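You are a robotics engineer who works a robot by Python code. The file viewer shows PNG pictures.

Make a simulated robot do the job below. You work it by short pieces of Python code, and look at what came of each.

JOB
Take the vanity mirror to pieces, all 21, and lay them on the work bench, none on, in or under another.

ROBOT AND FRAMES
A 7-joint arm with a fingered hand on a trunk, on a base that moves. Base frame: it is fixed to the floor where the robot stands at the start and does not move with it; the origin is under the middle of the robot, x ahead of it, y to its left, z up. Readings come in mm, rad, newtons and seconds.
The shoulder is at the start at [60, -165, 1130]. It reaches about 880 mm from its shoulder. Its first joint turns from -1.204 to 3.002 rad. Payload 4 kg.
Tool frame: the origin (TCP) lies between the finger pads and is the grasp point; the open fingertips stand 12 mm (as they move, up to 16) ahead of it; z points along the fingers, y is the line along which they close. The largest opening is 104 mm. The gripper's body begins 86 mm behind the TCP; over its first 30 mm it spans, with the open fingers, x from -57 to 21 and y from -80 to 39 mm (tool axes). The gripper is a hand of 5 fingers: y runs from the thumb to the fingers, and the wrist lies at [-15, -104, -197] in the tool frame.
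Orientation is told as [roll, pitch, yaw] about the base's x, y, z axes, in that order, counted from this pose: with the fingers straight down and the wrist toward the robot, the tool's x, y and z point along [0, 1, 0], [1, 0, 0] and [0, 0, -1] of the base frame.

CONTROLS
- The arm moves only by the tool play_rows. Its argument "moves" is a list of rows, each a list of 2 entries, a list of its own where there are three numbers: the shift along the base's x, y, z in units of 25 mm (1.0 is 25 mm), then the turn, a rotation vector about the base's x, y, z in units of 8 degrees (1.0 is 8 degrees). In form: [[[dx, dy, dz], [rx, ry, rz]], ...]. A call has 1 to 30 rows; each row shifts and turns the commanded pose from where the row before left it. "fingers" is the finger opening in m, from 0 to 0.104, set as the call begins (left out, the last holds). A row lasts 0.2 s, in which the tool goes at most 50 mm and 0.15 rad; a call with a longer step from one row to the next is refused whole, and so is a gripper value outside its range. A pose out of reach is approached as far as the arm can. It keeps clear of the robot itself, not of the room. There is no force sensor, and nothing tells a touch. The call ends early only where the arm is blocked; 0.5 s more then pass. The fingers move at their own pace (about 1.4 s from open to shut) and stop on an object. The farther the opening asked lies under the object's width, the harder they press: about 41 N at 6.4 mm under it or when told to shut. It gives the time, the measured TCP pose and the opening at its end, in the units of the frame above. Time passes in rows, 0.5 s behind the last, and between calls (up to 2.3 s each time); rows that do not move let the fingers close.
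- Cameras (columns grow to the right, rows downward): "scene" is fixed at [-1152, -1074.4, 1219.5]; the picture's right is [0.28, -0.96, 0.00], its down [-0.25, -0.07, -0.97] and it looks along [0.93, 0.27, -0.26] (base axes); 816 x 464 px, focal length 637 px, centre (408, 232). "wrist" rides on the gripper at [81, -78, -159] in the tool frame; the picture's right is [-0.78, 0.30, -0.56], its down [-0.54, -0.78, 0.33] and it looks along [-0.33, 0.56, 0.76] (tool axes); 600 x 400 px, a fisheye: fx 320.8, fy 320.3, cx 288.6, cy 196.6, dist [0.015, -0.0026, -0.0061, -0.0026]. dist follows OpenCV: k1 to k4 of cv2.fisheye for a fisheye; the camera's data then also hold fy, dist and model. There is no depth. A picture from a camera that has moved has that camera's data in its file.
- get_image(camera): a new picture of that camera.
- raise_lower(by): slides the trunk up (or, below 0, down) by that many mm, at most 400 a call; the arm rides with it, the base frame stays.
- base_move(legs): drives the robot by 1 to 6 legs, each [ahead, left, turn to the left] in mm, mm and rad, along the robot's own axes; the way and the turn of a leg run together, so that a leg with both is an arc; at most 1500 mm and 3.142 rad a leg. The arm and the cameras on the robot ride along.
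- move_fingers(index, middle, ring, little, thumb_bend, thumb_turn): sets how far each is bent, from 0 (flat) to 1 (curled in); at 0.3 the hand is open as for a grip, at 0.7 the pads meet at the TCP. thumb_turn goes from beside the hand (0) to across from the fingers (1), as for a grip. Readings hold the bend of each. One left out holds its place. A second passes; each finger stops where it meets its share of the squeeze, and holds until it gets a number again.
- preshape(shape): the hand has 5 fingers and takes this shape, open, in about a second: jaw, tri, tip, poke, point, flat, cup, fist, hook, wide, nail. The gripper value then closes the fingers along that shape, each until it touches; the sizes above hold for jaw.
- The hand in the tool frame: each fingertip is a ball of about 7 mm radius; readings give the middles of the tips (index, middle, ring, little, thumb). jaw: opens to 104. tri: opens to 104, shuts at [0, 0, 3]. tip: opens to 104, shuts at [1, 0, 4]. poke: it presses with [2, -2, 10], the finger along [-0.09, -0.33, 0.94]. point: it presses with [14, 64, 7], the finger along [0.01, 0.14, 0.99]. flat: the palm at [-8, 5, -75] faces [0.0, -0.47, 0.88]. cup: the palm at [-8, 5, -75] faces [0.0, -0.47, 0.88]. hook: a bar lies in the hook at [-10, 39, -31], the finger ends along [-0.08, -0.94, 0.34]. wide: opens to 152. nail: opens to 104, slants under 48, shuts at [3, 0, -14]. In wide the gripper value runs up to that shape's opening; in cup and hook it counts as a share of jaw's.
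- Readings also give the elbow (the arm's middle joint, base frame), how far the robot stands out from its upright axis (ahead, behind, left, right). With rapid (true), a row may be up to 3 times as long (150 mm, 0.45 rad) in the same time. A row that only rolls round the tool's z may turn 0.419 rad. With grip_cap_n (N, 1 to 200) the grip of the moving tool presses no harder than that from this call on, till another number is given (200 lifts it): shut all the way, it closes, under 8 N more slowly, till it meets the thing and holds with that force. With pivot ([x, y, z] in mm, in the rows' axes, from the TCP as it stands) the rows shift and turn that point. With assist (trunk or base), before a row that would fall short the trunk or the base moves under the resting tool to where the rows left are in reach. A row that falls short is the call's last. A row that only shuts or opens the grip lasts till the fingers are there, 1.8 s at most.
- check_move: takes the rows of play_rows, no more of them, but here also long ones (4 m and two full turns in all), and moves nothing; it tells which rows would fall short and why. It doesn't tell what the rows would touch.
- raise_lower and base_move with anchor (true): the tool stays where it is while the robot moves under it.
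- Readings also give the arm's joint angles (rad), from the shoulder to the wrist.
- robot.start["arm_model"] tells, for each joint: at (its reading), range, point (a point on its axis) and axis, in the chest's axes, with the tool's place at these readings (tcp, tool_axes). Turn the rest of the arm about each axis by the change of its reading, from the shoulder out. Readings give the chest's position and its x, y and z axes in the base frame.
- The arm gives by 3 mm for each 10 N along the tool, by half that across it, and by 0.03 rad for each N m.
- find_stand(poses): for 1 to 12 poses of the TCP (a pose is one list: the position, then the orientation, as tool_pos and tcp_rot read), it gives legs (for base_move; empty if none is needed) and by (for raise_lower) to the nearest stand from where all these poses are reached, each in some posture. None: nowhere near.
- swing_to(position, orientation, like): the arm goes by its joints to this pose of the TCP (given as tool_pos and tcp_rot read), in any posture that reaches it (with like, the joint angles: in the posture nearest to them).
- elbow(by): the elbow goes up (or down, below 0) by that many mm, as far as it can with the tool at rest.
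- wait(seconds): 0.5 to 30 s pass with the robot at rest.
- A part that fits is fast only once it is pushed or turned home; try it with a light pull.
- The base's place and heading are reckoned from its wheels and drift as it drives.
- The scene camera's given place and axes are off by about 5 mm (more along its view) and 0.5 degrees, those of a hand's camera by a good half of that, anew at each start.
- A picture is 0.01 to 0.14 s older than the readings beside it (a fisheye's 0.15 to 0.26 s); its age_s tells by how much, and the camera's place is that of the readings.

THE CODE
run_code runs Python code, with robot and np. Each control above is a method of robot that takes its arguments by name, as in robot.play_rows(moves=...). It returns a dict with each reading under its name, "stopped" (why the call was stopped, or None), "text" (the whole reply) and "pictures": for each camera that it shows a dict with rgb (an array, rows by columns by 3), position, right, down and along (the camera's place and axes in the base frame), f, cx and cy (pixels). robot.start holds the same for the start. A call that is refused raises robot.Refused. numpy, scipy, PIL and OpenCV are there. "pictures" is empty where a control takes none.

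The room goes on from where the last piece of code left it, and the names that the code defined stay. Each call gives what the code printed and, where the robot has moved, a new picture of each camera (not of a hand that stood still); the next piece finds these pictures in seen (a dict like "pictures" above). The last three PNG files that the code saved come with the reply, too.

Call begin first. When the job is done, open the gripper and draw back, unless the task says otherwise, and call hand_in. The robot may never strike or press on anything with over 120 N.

Request:
begin()

```text
The code runs in /workdir/runs/start0.
time_s: 0.0
tool_pos: [434.8, 119.3, 1097.5]
tcp_rot: [0.002, 0.003, 0.0]
opening: 103.5
shape: jaw
bend: [0.3, 0.3, 0.3, 0.3, 0.3, 0.97]
fingertips: [[5.4, 58.2, 3.5], [-10.1, 59.0, 4.0], [-28.0, 58.6, -0.3], [-42.4, 56.6, -18.5], [0.2, -58.7, 2.1]]
joint angles: [2.014, 0.199, -1.468, 1.904, -1.74, 1.695, -1.456]
elbow: [363.4, -209.5, 1274.7]
trunk travel left (down, up): [-625.0, 285.0]
robot x, y, heading: [4.1, -2.1, 0.001]
stands out: [512.0, 240.0, 240.0, 272.0]
chest position: [3.8, -0.6, 1130.2]
chest axes: [[1.0, 0.0, -0.0025], [0.0, 1.0, 0.001], [0.0025, -0.001, 1.0]]
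at 0 s; pictures: scene, wrist
```

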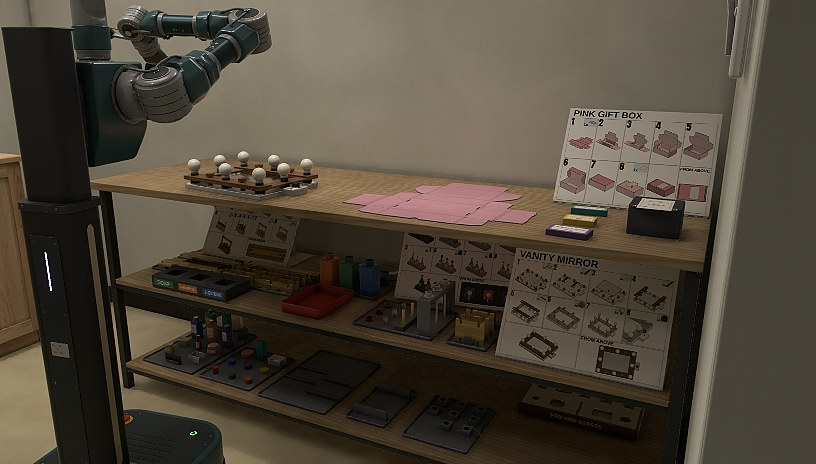

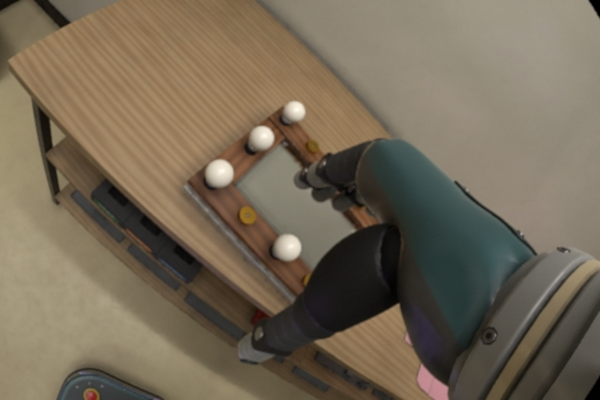

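```python
from PIL import Image
import json
s=robot.start
for k,v in s.items():
    if k not in('pictures','text'): print(k,v)
for c,p in s['pictures'].items():
    print(c,{k:v for k,v in p.items() if k!='rgb'})
im=Image.fromarray(s['pictures']['scene']['rgb'])
im.crop((490,240,690,400)).resize((1400,1120),Image.LANCZOS).save('a.png')
im.crop((170,135,330,215)).resize((1440,720),Image.LANCZOS).save('b.png')
```

```text
stopped None
time_s 0.0
tool_pos [434.8, 119.3, 1097.5]
tcp_rot [0.002, 0.003, 0.0]
opening 103.5
shape jaw
bend [0.3, 0.3, 0.3, 0.3, 0.3, 0.97]
fingertips [[5.4, 58.2, 3.5], [-10.1, 59.0, 4.0], [-28.0, 58.6, -0.3], [-42.4, 56.6, -18.5], [0.2, -58.7, 2.1]]
joint angles [2.014, 0.199, -1.468, 1.904, -1.74, 1.695, -1.456]
elbow [363.4, -209.5, 1274.7]
trunk travel left (down, up) [-625.0, 285.0]
robot x, y, heading [4.1, -2.1, 0.001]
stands out [512.0, 240.0, 240.0, 272.0]
chest position [3.8, -0.6, 1130.2]
chest axes [[1.0, 0.0, -0.0025], [0.0, 1.0, 0.001], [0.0025, -0.001, 1.0]]
arm_model {'at': [2.01446, 0.19809, -1.4673, 1.9045, -1.73992, 1.69419, -1.45613], 'range': [[-1.15192, 2.96706], [-0.40143, 2.56563], [-2.56563, 2.56563], [0.03491, 2.51327], [-2.86234, 2.86234], [-2.00713, 2.00713], [-3.00197, 3.00197]], 'point': [[57.2, -93.9, 0.1], [57.2, -163.9, 0.2], [147.4, -184.0, 43.4], [360.5, -211.2, 147.6], [361.2, -107.6, 159.7], [325.3, 107.0, 165.9], [358.6, 106.9, 122.1]], 'axis': [[0.0, -1.0, 0.001], [0.4315, -0.0009, -0.9021], [0.8845, -0.1964, 0.4233], [-0.4475, -0.1004, 0.8886], [-0.165, 0.9859, 0.0283], [-0.791, -0.1152, -0.6008], [0.6049, -0.0008, -0.7963]], 'slides': [False, False, False, False, False, False, False], 'tcp': [430.5, 121.8, -31.0], 'tool_axes': [[-0.0001, 1.0, -0.001], [1.0, 0.0001, 0.0039], [0.0039, -0.001, -1.0]]}
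scene {'position': array([-1152. , -1074.4,  1219.5]), 'right': array([ 0.2766, -0.961 ,  0.    ]), 'down': array([-0.2475, -0.0713, -0.9663]), 'along': array([ 0.9286,  0.2673, -0.2576]), 'f': 637.4, 'cx': 408.0, 'cy': 232.0, 'age_s': 0.096}
wrist {'position': array([ 359.6,  202.2, 1256.2]), 'right': array([ 0.2971, -0.7767,  0.5554]), 'down': array([-0.777 , -0.5347, -0.332 ]), 'along': array([ 0.5549, -0.333 , -0.7624]), 'f': 320.8, 'cx': 288.6, 'cy': 196.6, 'fy': 320.3, 'dist': array([ 0.015 , -0.0026, -0.0061, -0.0026]), 'model': 'fisheye', 'age_s': 0.185}
at 0 s; pictures: a.png, b.png
```

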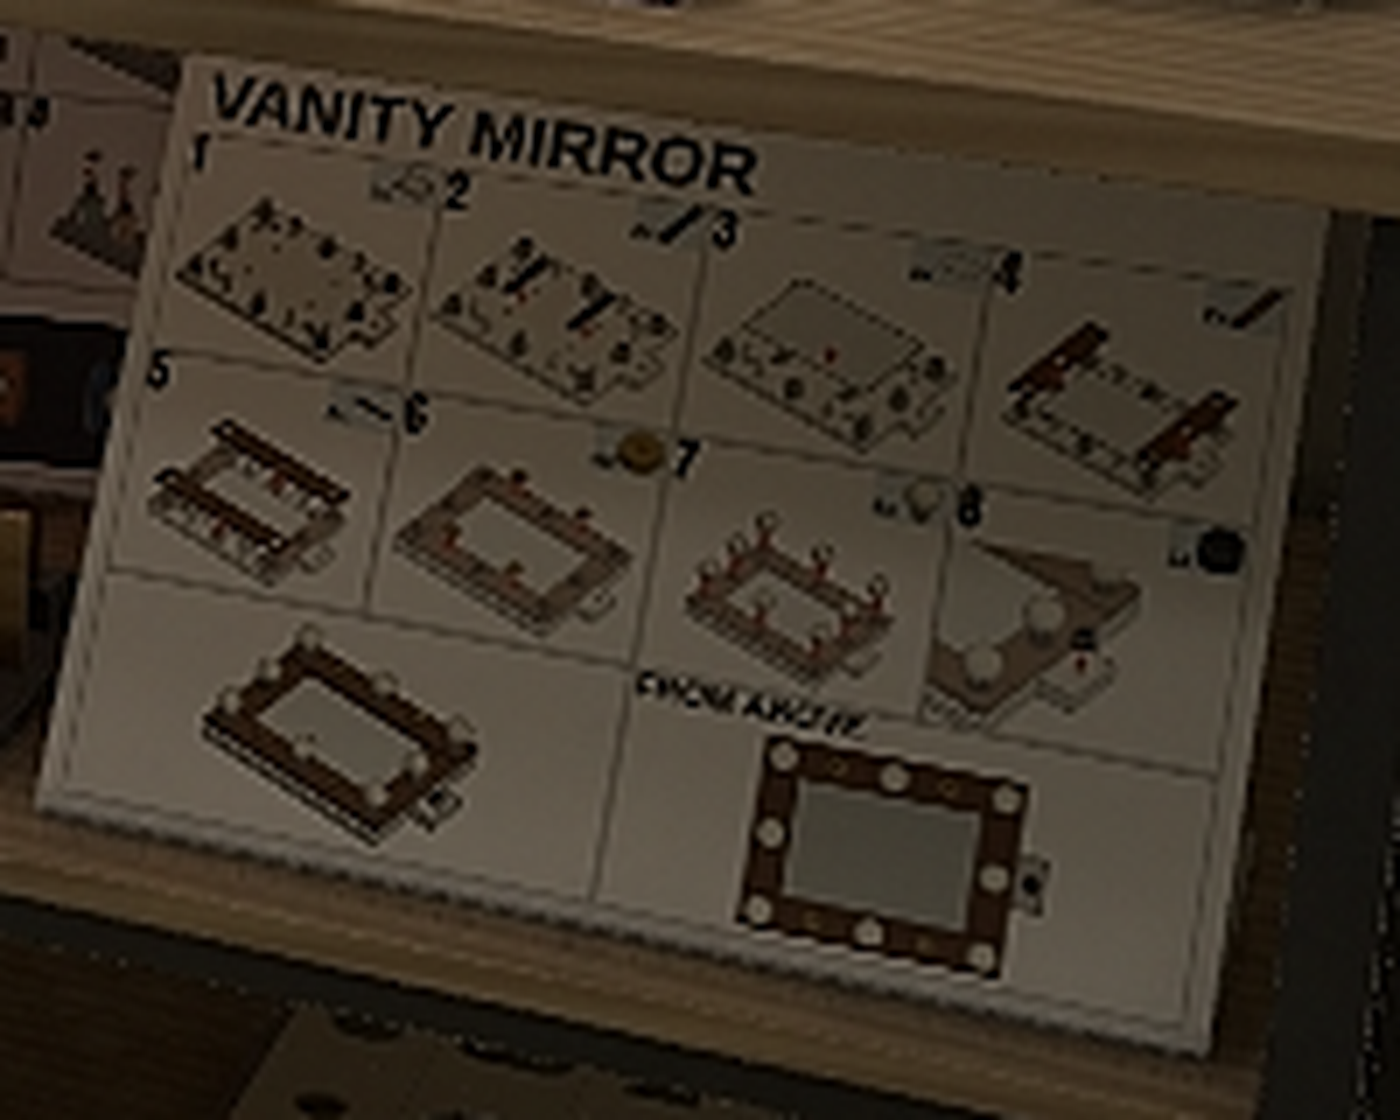

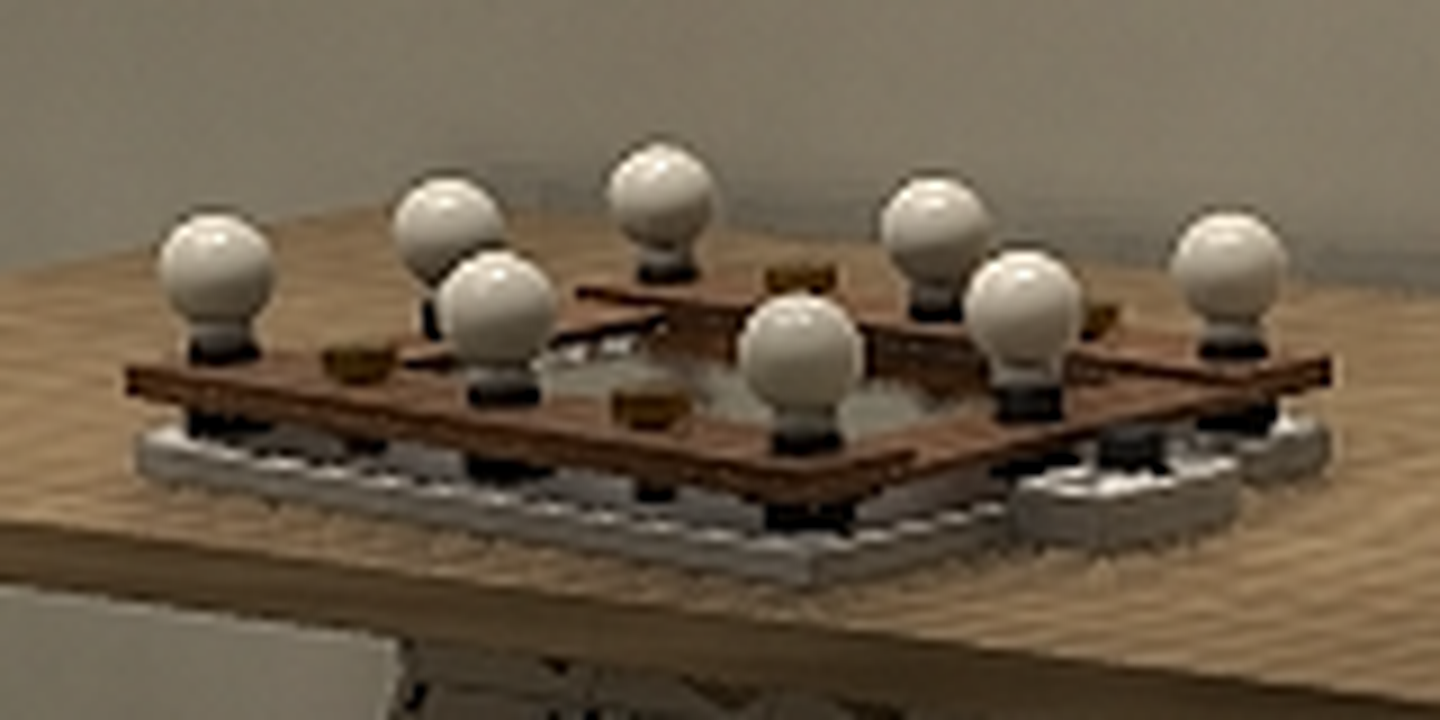

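```python
import time, cv2
from scipy.spatial.transform import Rotation as Rot
from scipy.optimize import least_squares
np.set_printoptions(precision=2,suppress=True,linewidth=160)
R0=np.array([[0,1,0],[1,0,0],[0,0,-1.]]).T
def rpy2R(r): return Rot.from_euler('xyz',r).as_matrix()@R0
def R2rpy(R): return Rot.from_matrix(R@R0.T).as_euler('xyz')
def camR(p):
    M=np.array([p['right'],p['down'],p['along']],float).T
    u,_,vt=np.linalg.svd(M); return u@vt
def proj(p,P):
    P=np.atleast_2d(np.asarray(P,float)); q=(P-p['position'])@camR(p)
    if p.get('model')=='fisheye':
        r=np.hypot(q[:,0],q[:,1])+1e-12; th=np.arctan2(r,q[:,2]); k=p['dist']
        td=th*(1+k[0]*th**2+k[1]*th**4+k[2]*th**6+k[3]*th**8)
        return np.c_[p['f']*td*q[:,0]/r+p['cx'],p['fy']*td*q[:,1]/r+p['cy']]
    return np.c_[p['f']*q[:,0]/q[:,2]+p['cx'],p['f']*q[:,1]/q[:,2]+p['cy']]
def ray(p,uv):
    u,v=uv
    if p.get('model')=='fisheye':
        x=(u-p['cx'])/p['f']; y=(v-p['cy'])/p['fy']; td=np.hypot(x,y)+1e-12; th=td;k=p['dist']
        for i in range(20): th=td/(1+k[0]*th**2+k[1]*th**4+k[2]*th**6+k[3]*th**8)
        d=np.array([x/td*np.sin(th),y/td*np.sin(th),np.cos(th)])
    else:
        d=np.array([(u-p['cx'])/p['f'],(v-p['cy'])/p['f'],1]); d/=np.linalg.norm(d)
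    return camR(p)@d
def onz(p,uv,z):
    d=ray(p,uv); return p['position']+d*(z-p['position'][2])/d[2]
def tri(obs):
    A=np.zeros((3,3));b=np.zeros(3)
    for p,uv in obs:
        d=ray(p,uv);M=np.eye(3)-np.outer(d,d);A+=M;b+=M@p['position']
    X=np.linalg.solve(A,b)
    return X,[np.round(proj(p,X)[0]-uv,1) for p,uv in obs]
S0=s['pictures']['scene'];W0=s['pictures']['wrist']
def bb(x,y): return (170+x/9-.5,135+y/9-.5)
for a,b in [(bb(215,268),(219,173)),(bb(448,232),(261,138)),(bb(661,195),(293,112)),(bb(497,308),(287,247))]:
    print(tri([(S0,a),(W0,b)]))
for a,b in [((91,181),(9,62))]:
    print(tri([(S0,a),(W0,b)]))
Image.fromarray(W0['rgb']).resize((1800,1200),Image.LANCZOS).save('a.png')
Image.fromarray((np.clip((S0['rgb']/255.)**0.7,0,1)*255).astype('uint8')).resize((1632,928),Image.LANCZOS).save('b.png')
```

```text
(array([592.49, 145.88, 901.33]), [array([-2.3,  1.3]), array([ 6. , -1.3])])
(array([691.14, 115.21, 898.86]), [array([-2.4,  2. ]), array([ 6.4, -1.6])])
(array([789.65,  85.09, 897.68]), [array([-2.5,  2.6]), array([ 6.7, -2. ])])
(array([556.34,  11.53, 896.9 ]), [array([-2.5,  2. ]), array([ 6.6, -1.7])])
(array([577.59, 531.59, 835.33]), [array([-1. , -0.2]), array([1.7, 0.2])])
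at 0 s; pictures: a.png, b.png
```

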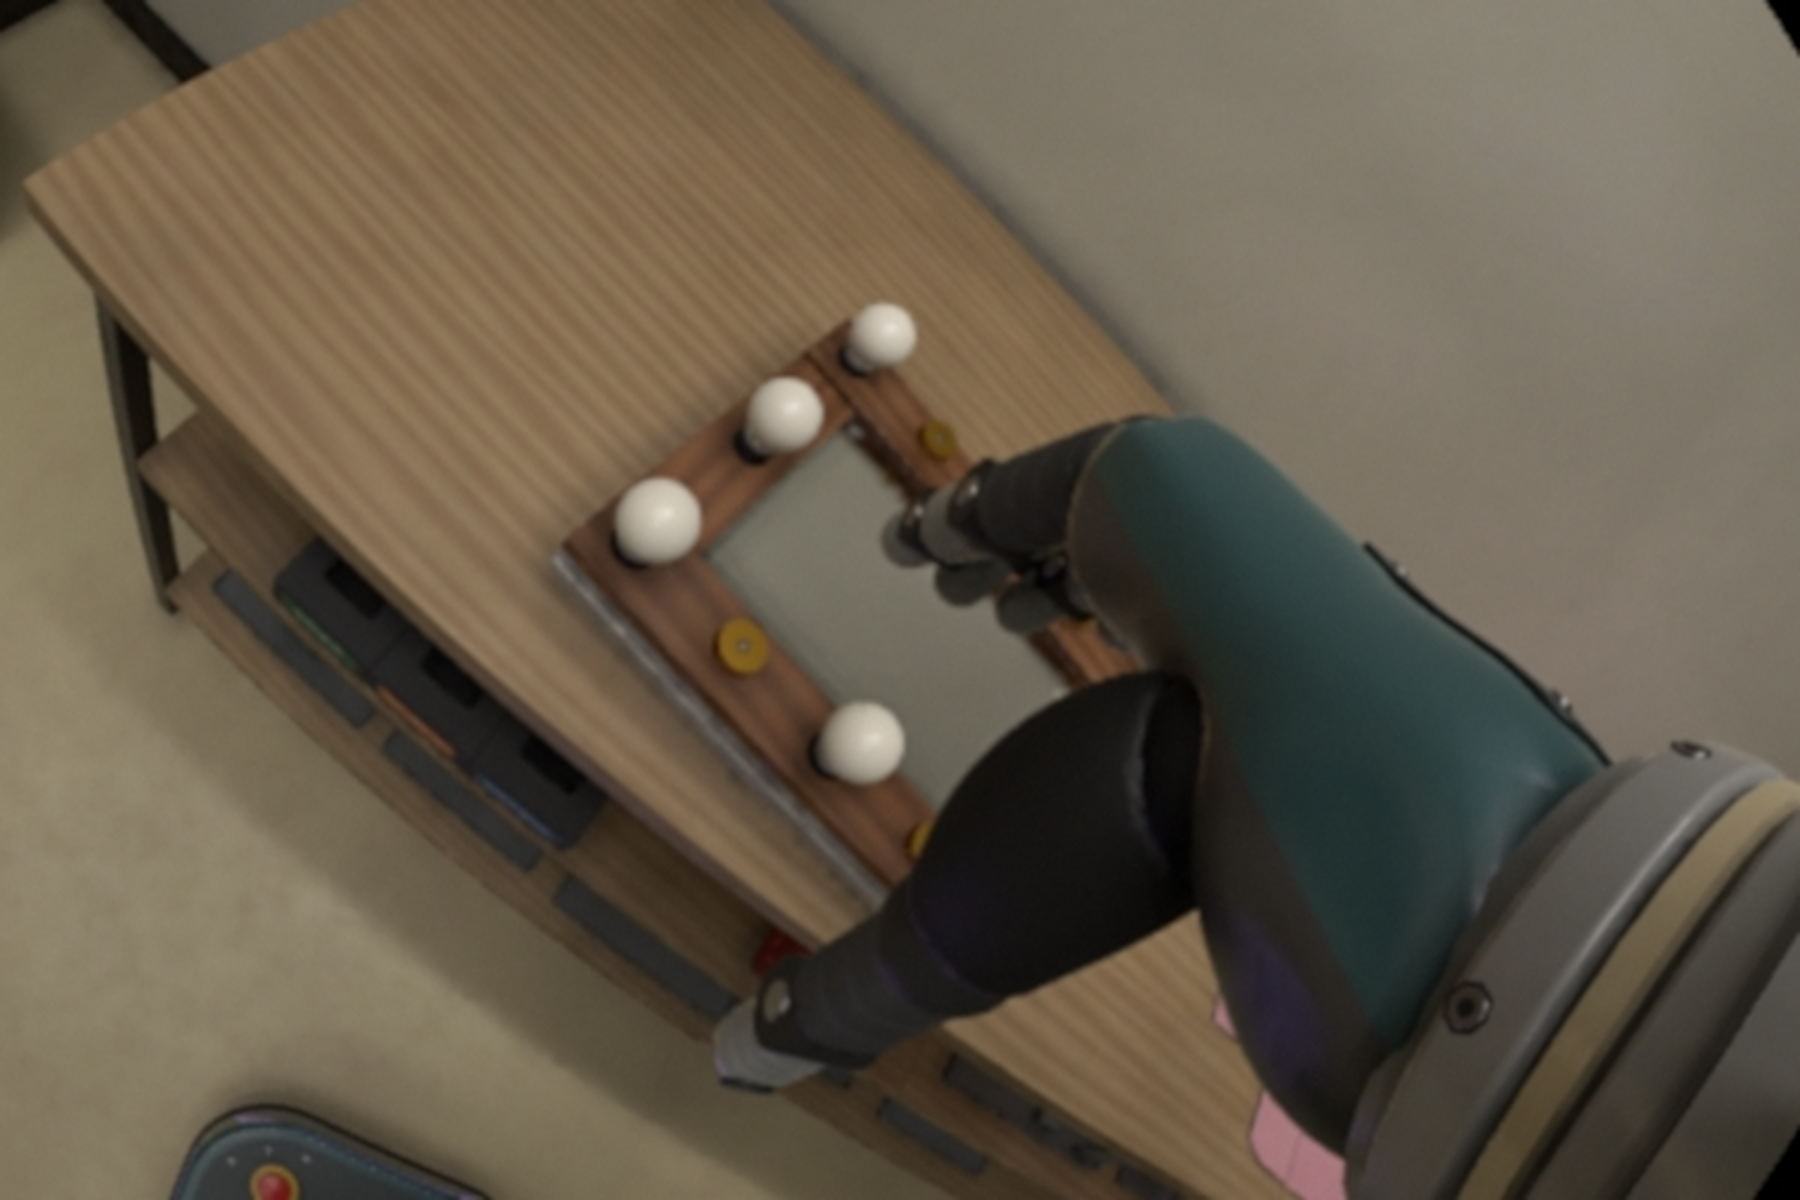

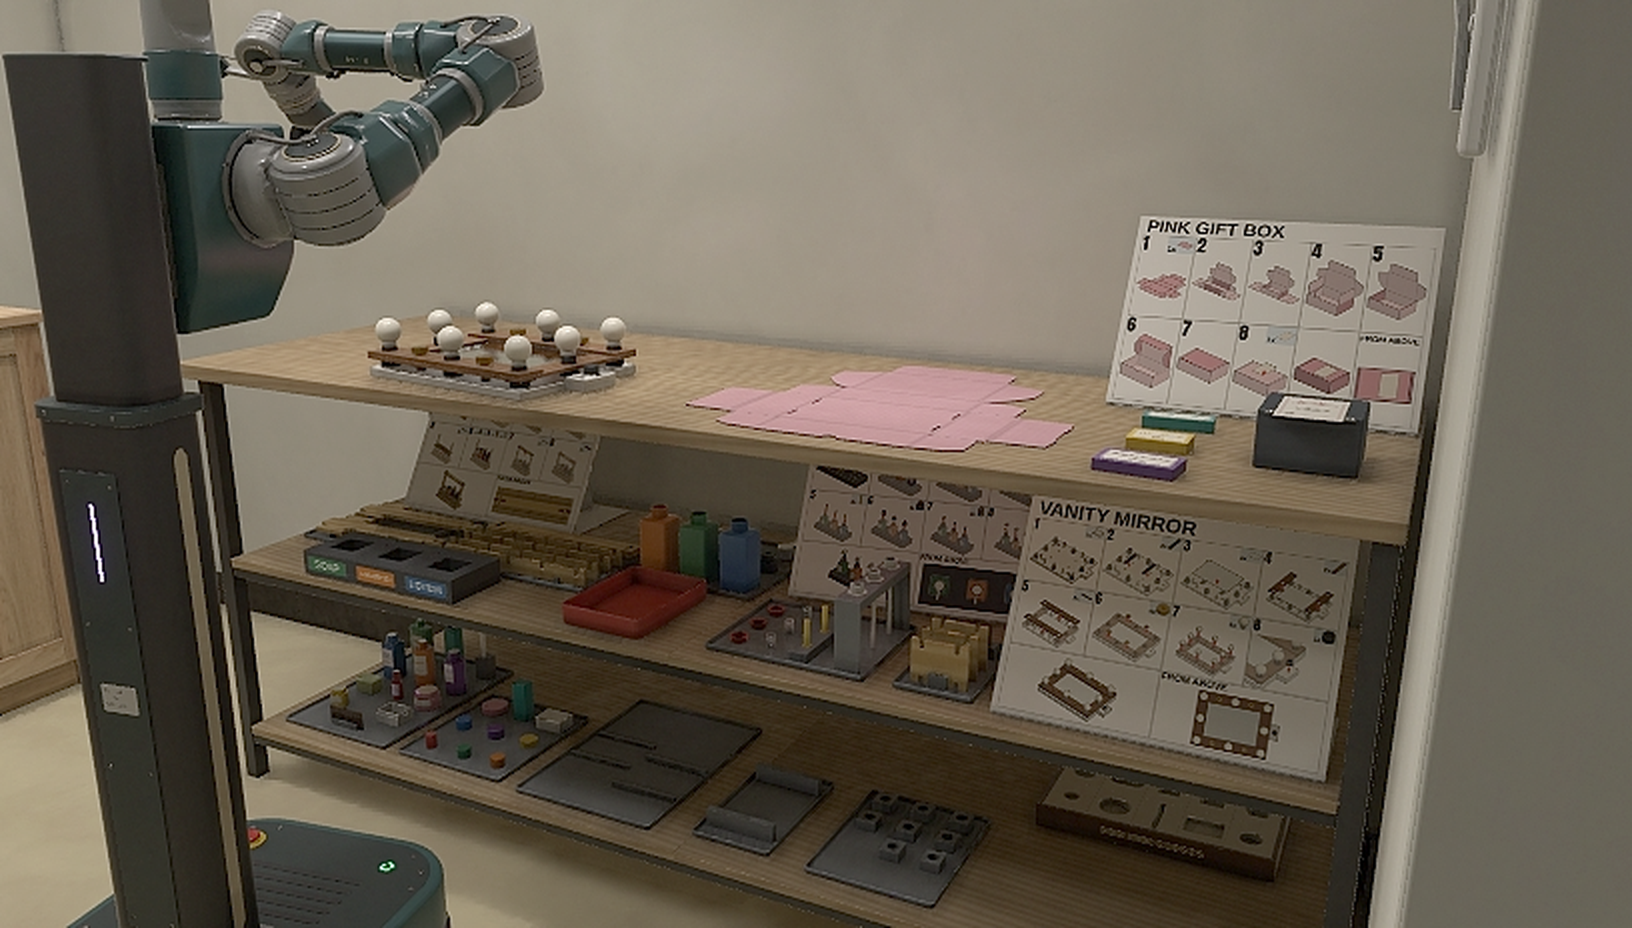

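```python
from PIL import ImageDraw
last=dict(s)
LOG=[]
def upd(r):
    global last
    if 'tool_pos' in r: last=r
    if r.get('stopped'): print('STOPPED:',r['stopped'])
    return r
def pose(): return np.array(last['tool_pos'],float), rpy2R(last['tcp_rot'])
def mkrows(p0,Ra,p1,Rb,step=30,rstep=0.12):
    d=np.asarray(p1,float)-p0; rv=Rot.from_matrix(Rb@Ra.T).as_rotvec()
    n=max(1,int(np.ceil(max(np.linalg.norm(d)/step,np.linalg.norm(rv)/rstep))))
    return [[(d/n/25).tolist(),(np.degrees(rv/n)/8).tolist()] for i in range(n)]
def play(rows,**k):
    for i in range(0,len(rows),30):
        r=upd(robot.play_rows(moves=rows[i:i+30],**k))
        if r.get('stopped'): break
    return r
def goto(p,R=None,step=30,rstep=0.12,**k):
    p0,Ra=pose()
    if R is None: R=Ra
    if p is None: p=p0
    r=play(mkrows(p0,Ra,p,R,step,rstep),**k)
    p1,Rb=pose()
    e=p1-p; er=np.linalg.norm(Rot.from_matrix(Rb@R.T).as_rotvec())
    if np.linalg.norm(e)>3 or er>0.03: print('off by',e,round(er,3))
    return r
def chk(p,R):
    p0,Ra=pose()
    return robot.check_move(moves=mkrows(p0,Ra,p,R,100,0.3))['text']
def shot(c='wrist'):
    r=robot.get_image(camera=c); upd(r); p=dict(r['pictures'][c]); p['tp'],p['tR']=pose(); return p
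def ortho(p,z,x0,x1,y0,y1,sc=2,grid=50,fn=None,gam=1.0):
    # picture up = +x, left = +y
    xs=np.arange(x1,x0,-1/sc); ys=np.arange(y1,y0,-1/sc)
    X,Y=np.meshgrid(xs,ys,indexing='ij')
    uv=proj(p,np.c_[X.ravel(),Y.ravel(),np.full(X.size,z)]).astype('float32').reshape(X.shape+(2,))
    im=cv2.remap(p['rgb'],uv[...,0],uv[...,1],cv2.INTER_CUBIC)
    im=Image.fromarray((np.clip(im/255.,0,1)**gam*255).astype('uint8')); d=ImageDraw.Draw(im,'RGBA')
    if grid:
        for x in np.arange(np.ceil(x0/grid)*grid,x1,grid):
            d.line([(0,(x1-x)*sc),(im.width,(x1-x)*sc)],fill=(0,255,255,70)); d.text((2,(x1-x)*sc),str(int(x)),fill='yellow')
        for y in np.arange(np.ceil(y0/grid)*grid,y1,grid):
            d.line([((y1-y)*sc,0),((y1-y)*sc,im.height)],fill=(0,255,255,70)); d.text(((y1-y)*sc,2),str(int(y)),fill='yellow')
    if fn: im.save(fn)
    return im
def big(p,fn='a.png',box=None,k=3,gam=1.0):
    im=Image.fromarray((np.clip(p['rgb']/255.,0,1)**gam*255).astype('uint8'))
    if box: im=im.crop(box)
    im=im.resize((int(im.width*k),int(im.height*k)),Image.BICUBIC)
    if fn: im.save(fn)
    return im
p0,Ra=pose()
CAMT=Ra.T@(W0['position']-p0); CAMR=Ra.T@camR(W0)
print(CAMT,CAMR)
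r=goto([560,-60,1100])
print(r['text'])
W1=shot()
big(W1,'a.png')
ortho(S0,830,-200,1300,-1400,700,0.7,100,'b.png',0.7)
```

```text
[  83.22  -75.68 -158.31] [[-0.78 -0.54 -0.33]
 [ 0.3  -0.78  0.56]
 [-0.56  0.33  0.76]]
time_s: 2.8
tool_pos: [561.8, -58.2, 1098.7]
tcp_rot: [0.002, 0.003, 0.0]
opening: 103.5
shape: jaw
bend: [0.3, 0.3, 0.3, 0.3, 0.3, 0.97]
fingertips: [[5.4, 58.2, 3.5], [-10.1, 59.0, 4.0], [-28.0, 58.6, -0.3], [-42.4, 56.6, -18.5], [0.2, -58.7, 2.1]]
joint angles: [1.92, 0.653, -1.501, 1.812, -1.827, 1.518, -1.984]
elbow: [327.2, -355.2, 1227.5]
joints allow a turn about the tool's z of: [2.094, -0.698]
trunk travel left (down, up): [-625.0, 285.0]
robot x, y, heading: [4.1, -2.1, 0.001]
stands out: [638.0, 240.0, 240.0, 424.0]
chest position: [3.4, -2.9, 1129.4]
chest axes: [[1.0, 0.0, -0.0027], [0.0, 1.0, 0.0021], [0.0027, -0.0021, 1.0]]
at 3 s; pictures: scene, wrist, a.png, b.png
```

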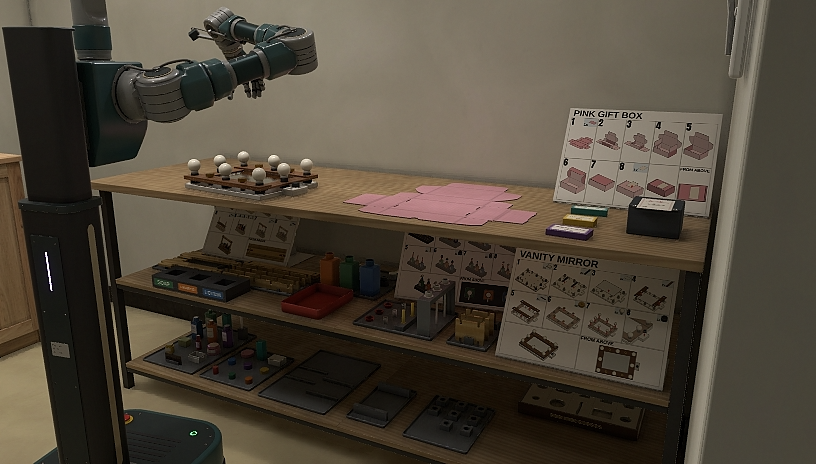

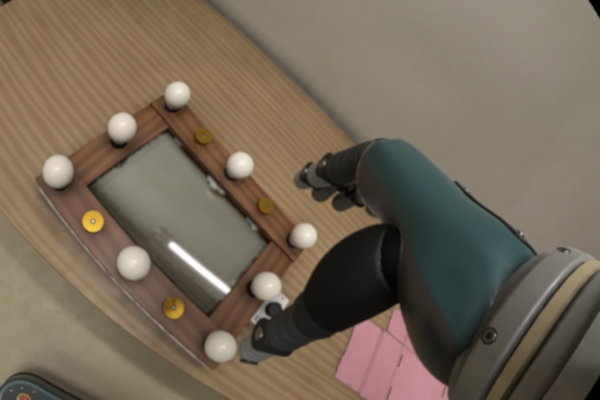

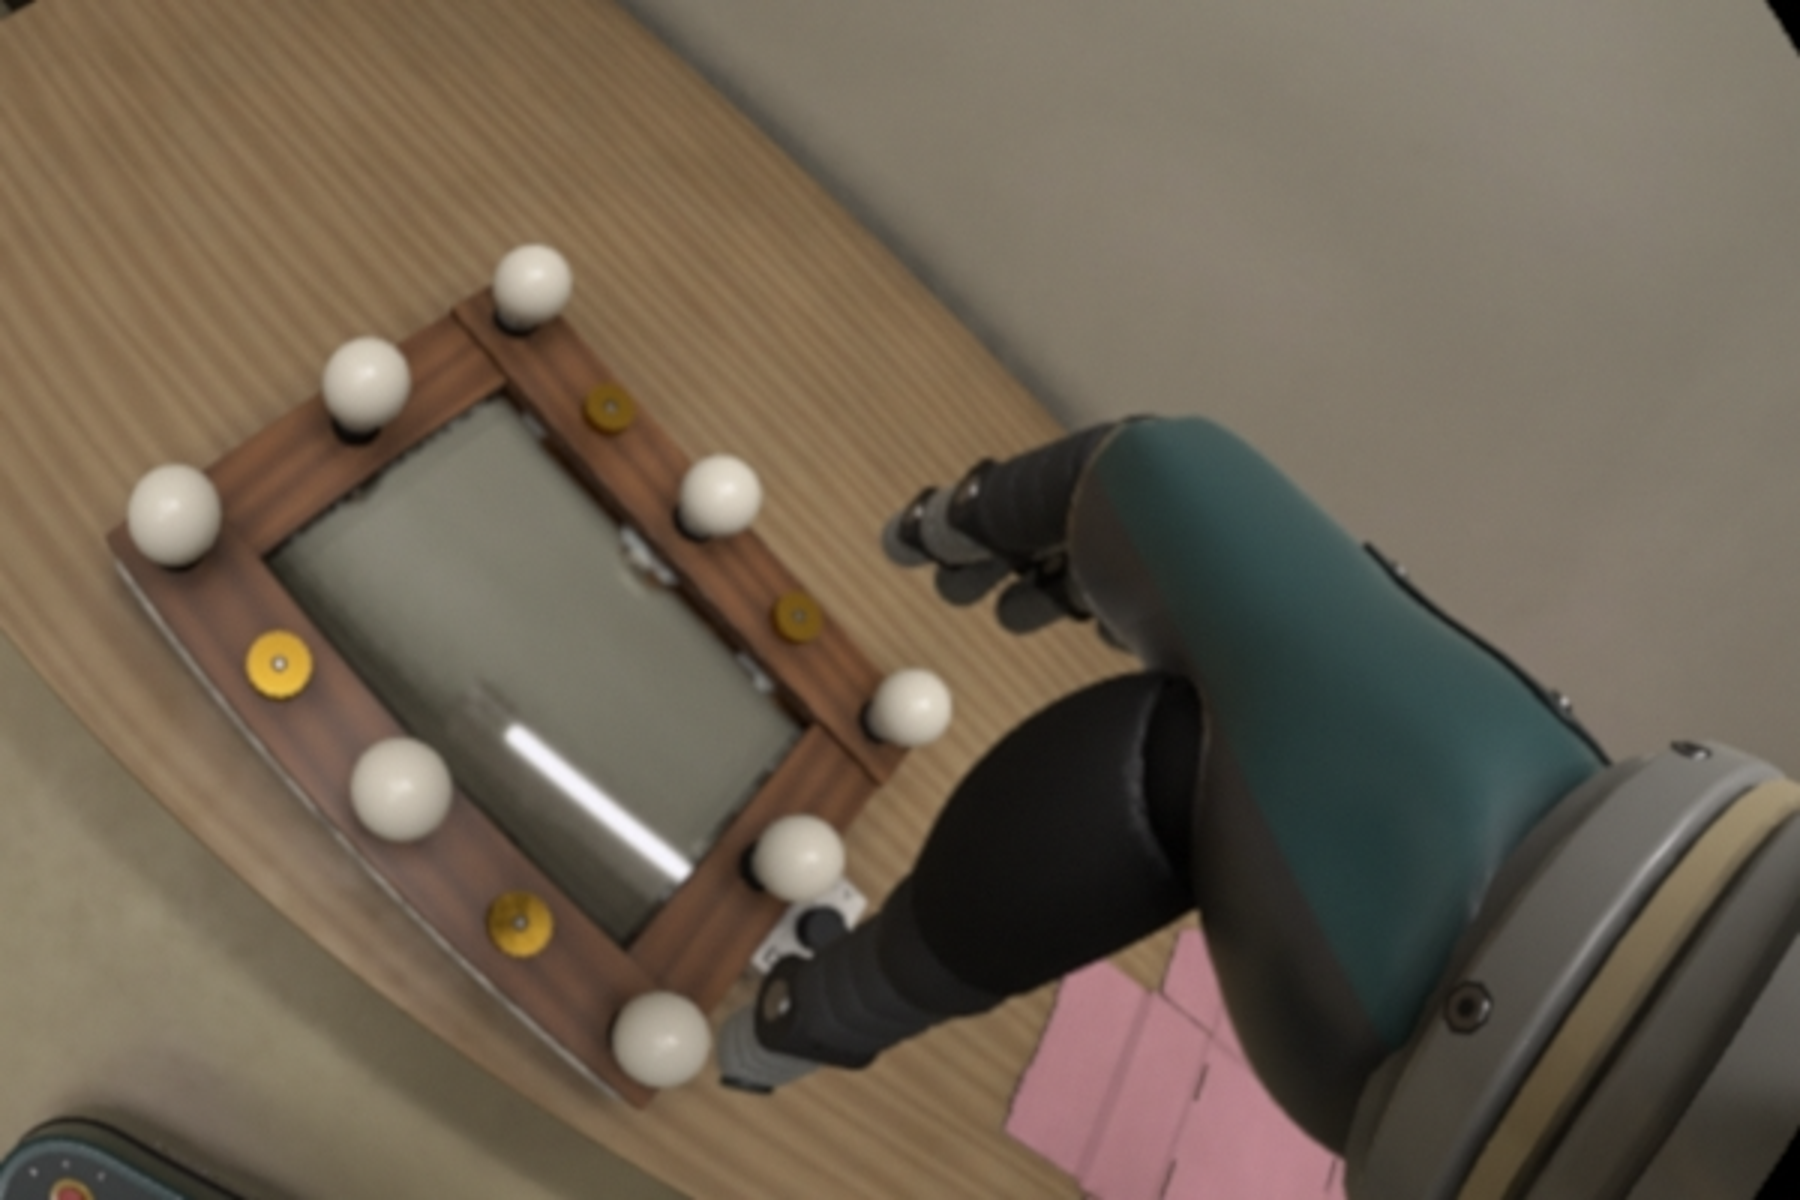

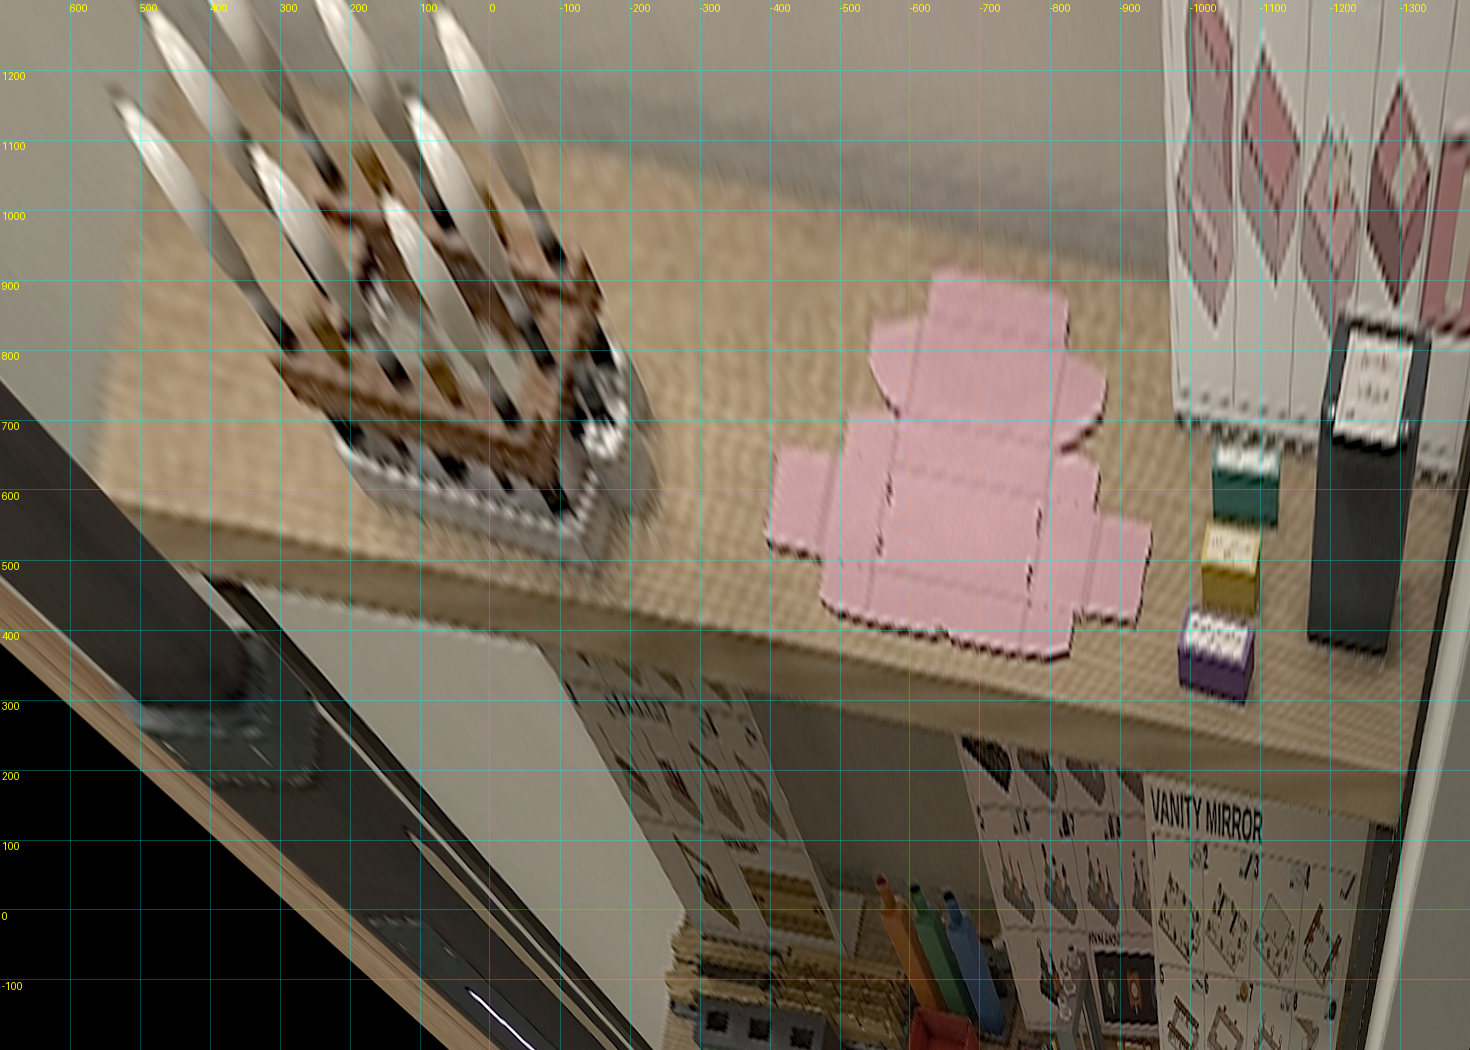

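```python
Rt=rpy2R([0,0,-0.9])
print(chk([350,-480,1100],Rt))
r=goto([350,-480,1100],Rt)
print(r['text'])
W2=shot(); big(W2,'a.png',k=2.5,gam=0.7)
```

```text
every row is in reach
fingertips at the last pose, as now bent (base frame): [[388.0, -522.0, 1099.0], [376.0, -534.0, 1098.0], [362.0, -544.0, 1102.0], [349.0, -552.0, 1121.0], [311.0, -434.0, 1099.0]]
off by [-2.9 -1.2  3.4] 0.007
time_s: 6.8
tool_pos: [347.1, -481.2, 1103.4]
tcp_rot: [-0.005, -0.003, -0.903]
opening: 103.5
shape: jaw
bend: [0.3, 0.3, 0.3, 0.3, 0.3, 0.97]
fingertips: [[5.4, 58.2, 3.5], [-10.1, 59.0, 4.0], [-28.0, 58.6, -0.3], [-42.4, 56.6, -18.5], [0.2, -58.7, 2.1]]
joint angles: [2.002, 1.723, -1.332, 2.105, -1.944, 1.932, -2.101]
elbow: [28.5, -503.2, 1114.1]
joints allow a turn about the tool's z of: [0.175, -0.698]
trunk travel left (down, up): [-625.0, 285.0]
robot x, y, heading: [4.1, -2.1, 0.001]
stands out: [398.0, 240.0, 240.0, 573.0]
chest position: [0.2, -5.4, 1126.9]
chest axes: [[1.0, 0.0, -0.0007], [0.0, 1.0, 0.0041], [0.0007, -0.0041, 1.0]]
at 7 s; pictures: scene, wrist, a.png
```

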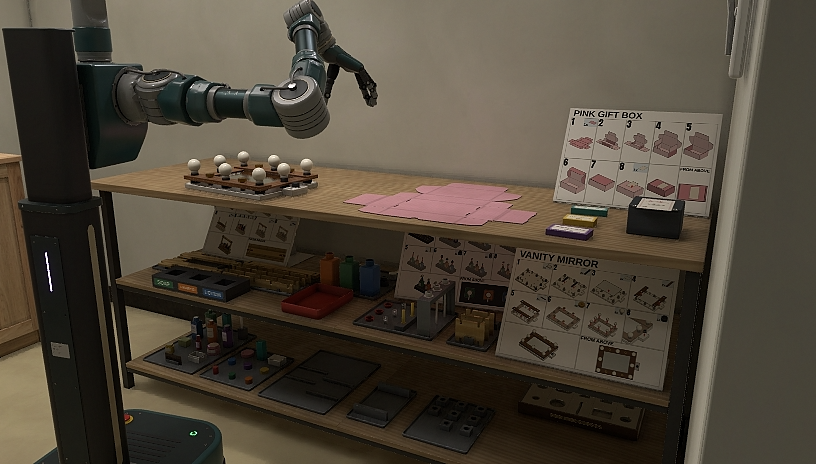

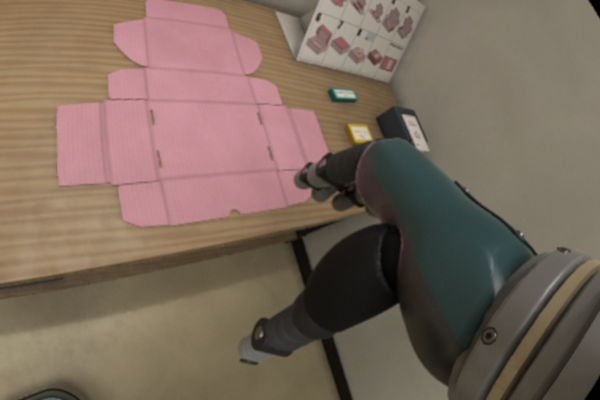

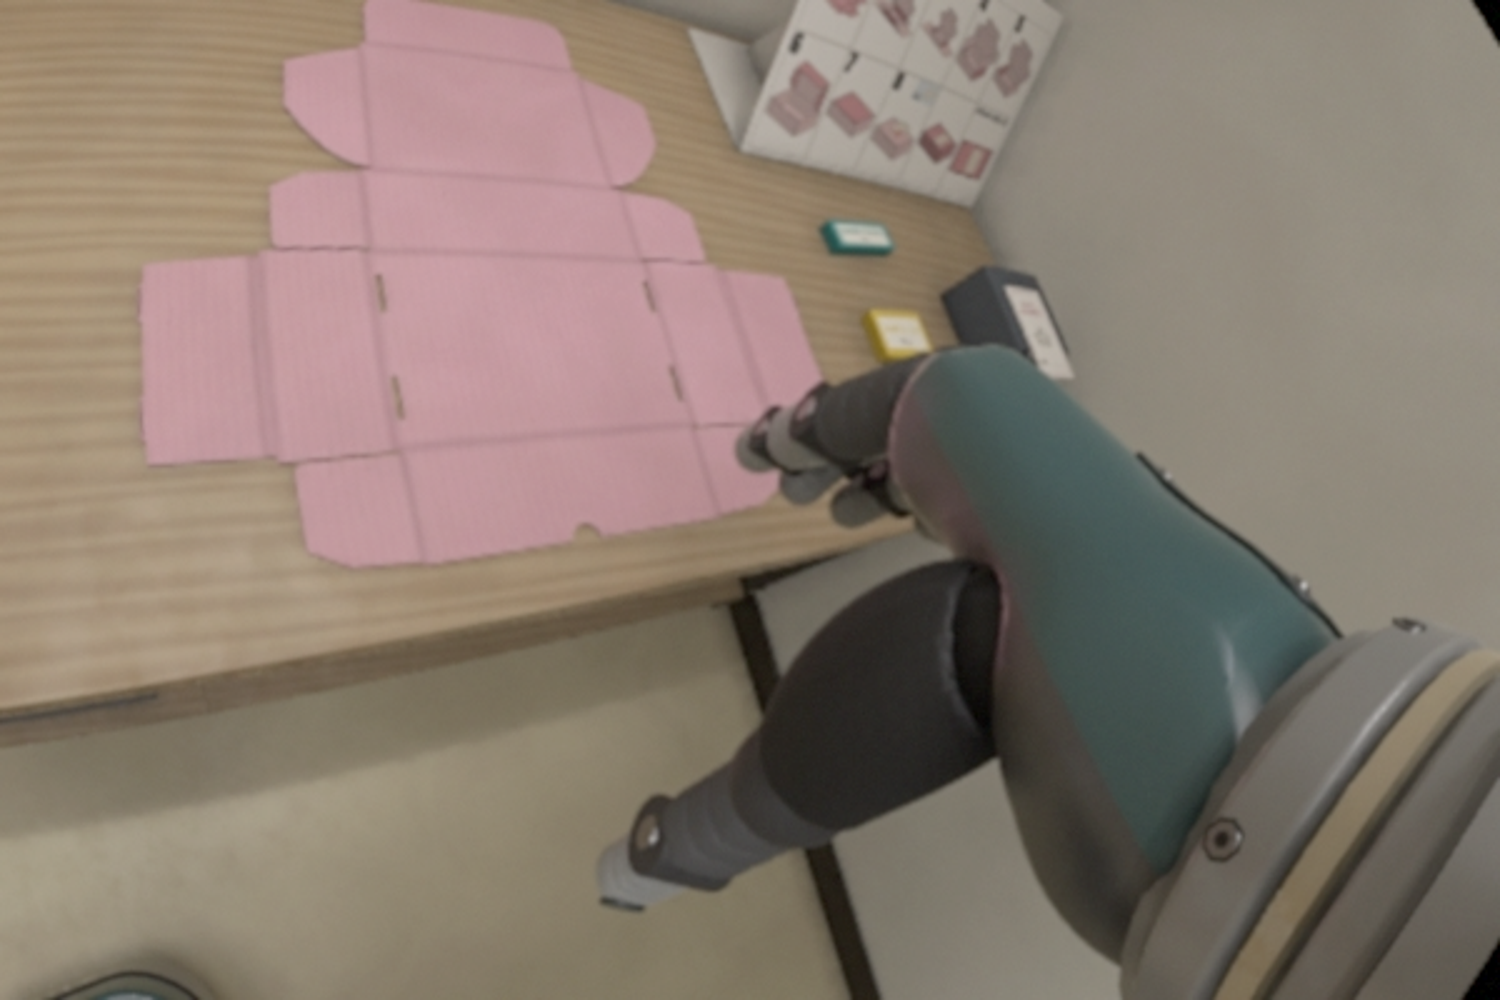

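```python
for uv in [(745/2.5,610/2.5),(815/2.5,860/2.5),(855/2.5,995/2.5)]: print('skirt',onz(W2,uv,0))
for uv in [(0,695/2.5),(400/2.5,640/2.5),(800/2.5,555/2.5)]: print('edge',onz(W2,uv,830))
for uv in [(10,62),(100,160),(230,290)]: print('edge0',onz(W0,uv,830))
print(tri([(S0,(347,202)),(W2,(148/2.5,464/2.5))]), tri([(S0,(429,184)),(W2,(368/2.5,2/2.5))]))
th=np.radians(-11.5); n=np.array([np.cos(th),np.sin(th),0]); e0=np.array([590,520,0])
def onplane(p,uv,P0,n):
    d=ray(p,uv); return p['position']+d*((P0-p['position'])@n)/(d@n)
for uv,off in [((496,355),20),((663,389),20),((516,248),100),((679,270),100)]:
    print(onplane(S0,uv,e0+n*off,n))
```

```text
skirt [  254.4  -1367.27     0.  ]
skirt [ -262.56 -1254.8      0.  ]
skirt [ -574.46 -1191.87     0.  ]
edge [ 442.39 -267.5   830.  ]
edge [ 395.73 -483.84  830.  ]
edge [ 342.17 -778.07  830.  ]
edge0 [579.86 537.24 830.  ]
edge0 [538.64 301.38 830.  ]
edge0 [475.3   49.25 830.  ]
(array([ 538.71, -392.72,  824.16]), [array([-3.4,  0.8]), array([ 5.3, -5. ])]) (array([ 841.83, -585.14,  848.86]), [array([ 4. , -4.2]), array([-7. ,  7.1])])
[ 325.56 -880.1   505.59]
[  246.83 -1267.06   510.88]
[ 401.13 -909.89  767.89]
[  325.25 -1282.86   768.1 ]
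at 7 s; pictures: none, as the robot has not moved
```

```python
TH=np.radians(-11.8); U=np.array([np.cos(TH),np.sin(TH),0]); V=np.array([-np.sin(TH),np.cos(TH),0]); Z=np.array([0,0,1.])
def B(u,v,z): return U*u+V*v+Z*z
def toB(p): return np.array([p@U,p@V,p[2]])
upd(robot.preshape(shape='fist'))
r=goto([400,-300,1080],rpy2R([0,0,-0.6]))
print(r['joint angles'],r['elbow'],r['stands out'])
r=upd(robot.base_move(legs=[[-100,0,0],[0,0,float(TH)],[0,-520,0]]))
print(r['text'])
```

```text
[1.887, 1.389, -1.318, 2.328, -1.808, 1.883, -1.749] [135.9, -499.8, 1154.3] [443.0, 240.0, 240.0, 569.0]
time_s: 16.2
tool_pos: [124.8, -889.2, 1077.9]
tcp_rot: [0.007, 0.001, -0.807]
opening: 0.0
shape: fist
bend: [1.0, 1.0, 1.0, 1.0, 0.85, 0.84]
fingertips: [[5.1, -4.8, -58.2], [-10.4, -6.4, -58.1], [-24.8, -8.9, -62.1], [-37.1, -10.1, -67.2], [21.0, 18.6, -19.3]]
joint angles: [1.887, 1.389, -1.318, 2.328, -1.808, 1.881, -1.751]
elbow: [-179.2, -1023.6, 1156.9]
trunk travel left (down, up): [-621.0, 289.0]
robot x, y, heading: [-201.7, -510.6, -0.208]
stands out: [443.0, 240.0, 240.0, 569.0]
chest position: [-204.3, -516.5, 1126.3]
chest axes: [[0.9781, -0.2081, -0.0013], [0.2081, 0.9781, 0.0037], [0.0005, -0.0039, 1.0]]
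at 16 s; pictures: scene, wrist
```

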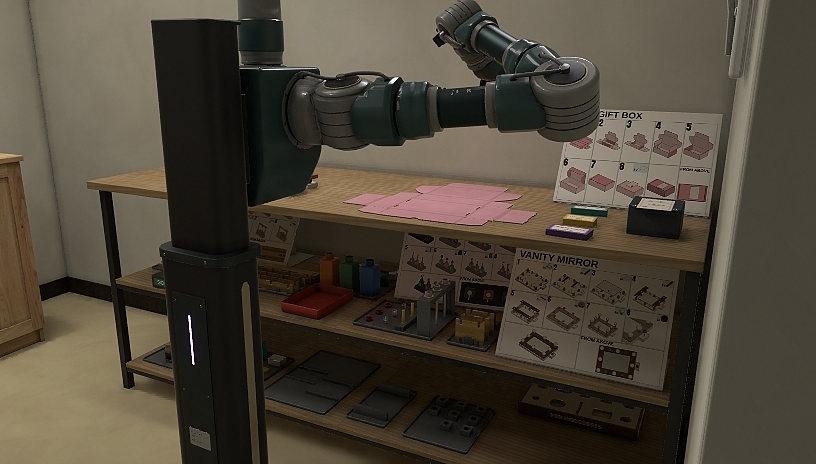

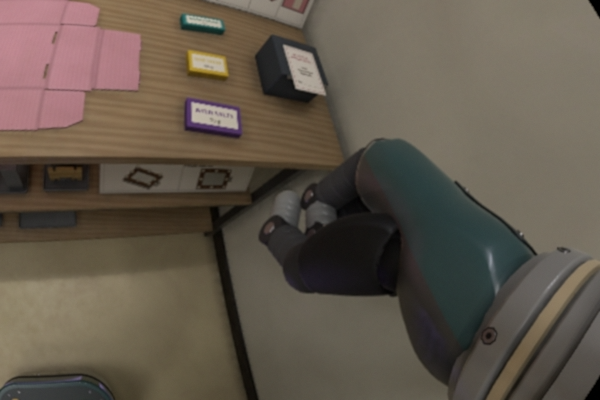

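```python
Wa=shot()
for uv in [(0,162),(200,165),(340,167)]: print(toB(onz(Wa,uv,830)))
r=upd(robot.raise_lower(by=-400)); print(r['tool_pos'],toB(pose()[0]))
Wb=shot(); big(Wb,'a.png',k=2.5,gam=0.7)
```

```text
[ 476.91 -609.13  830.  ]
[ 480.53 -898.5   830.  ]
[  494.37 -1190.74   830.  ]
[124.3, -888.7, 678.3] [ 303.41 -844.5   678.3 ]
at 22 s; pictures: scene, wrist, a.png
```

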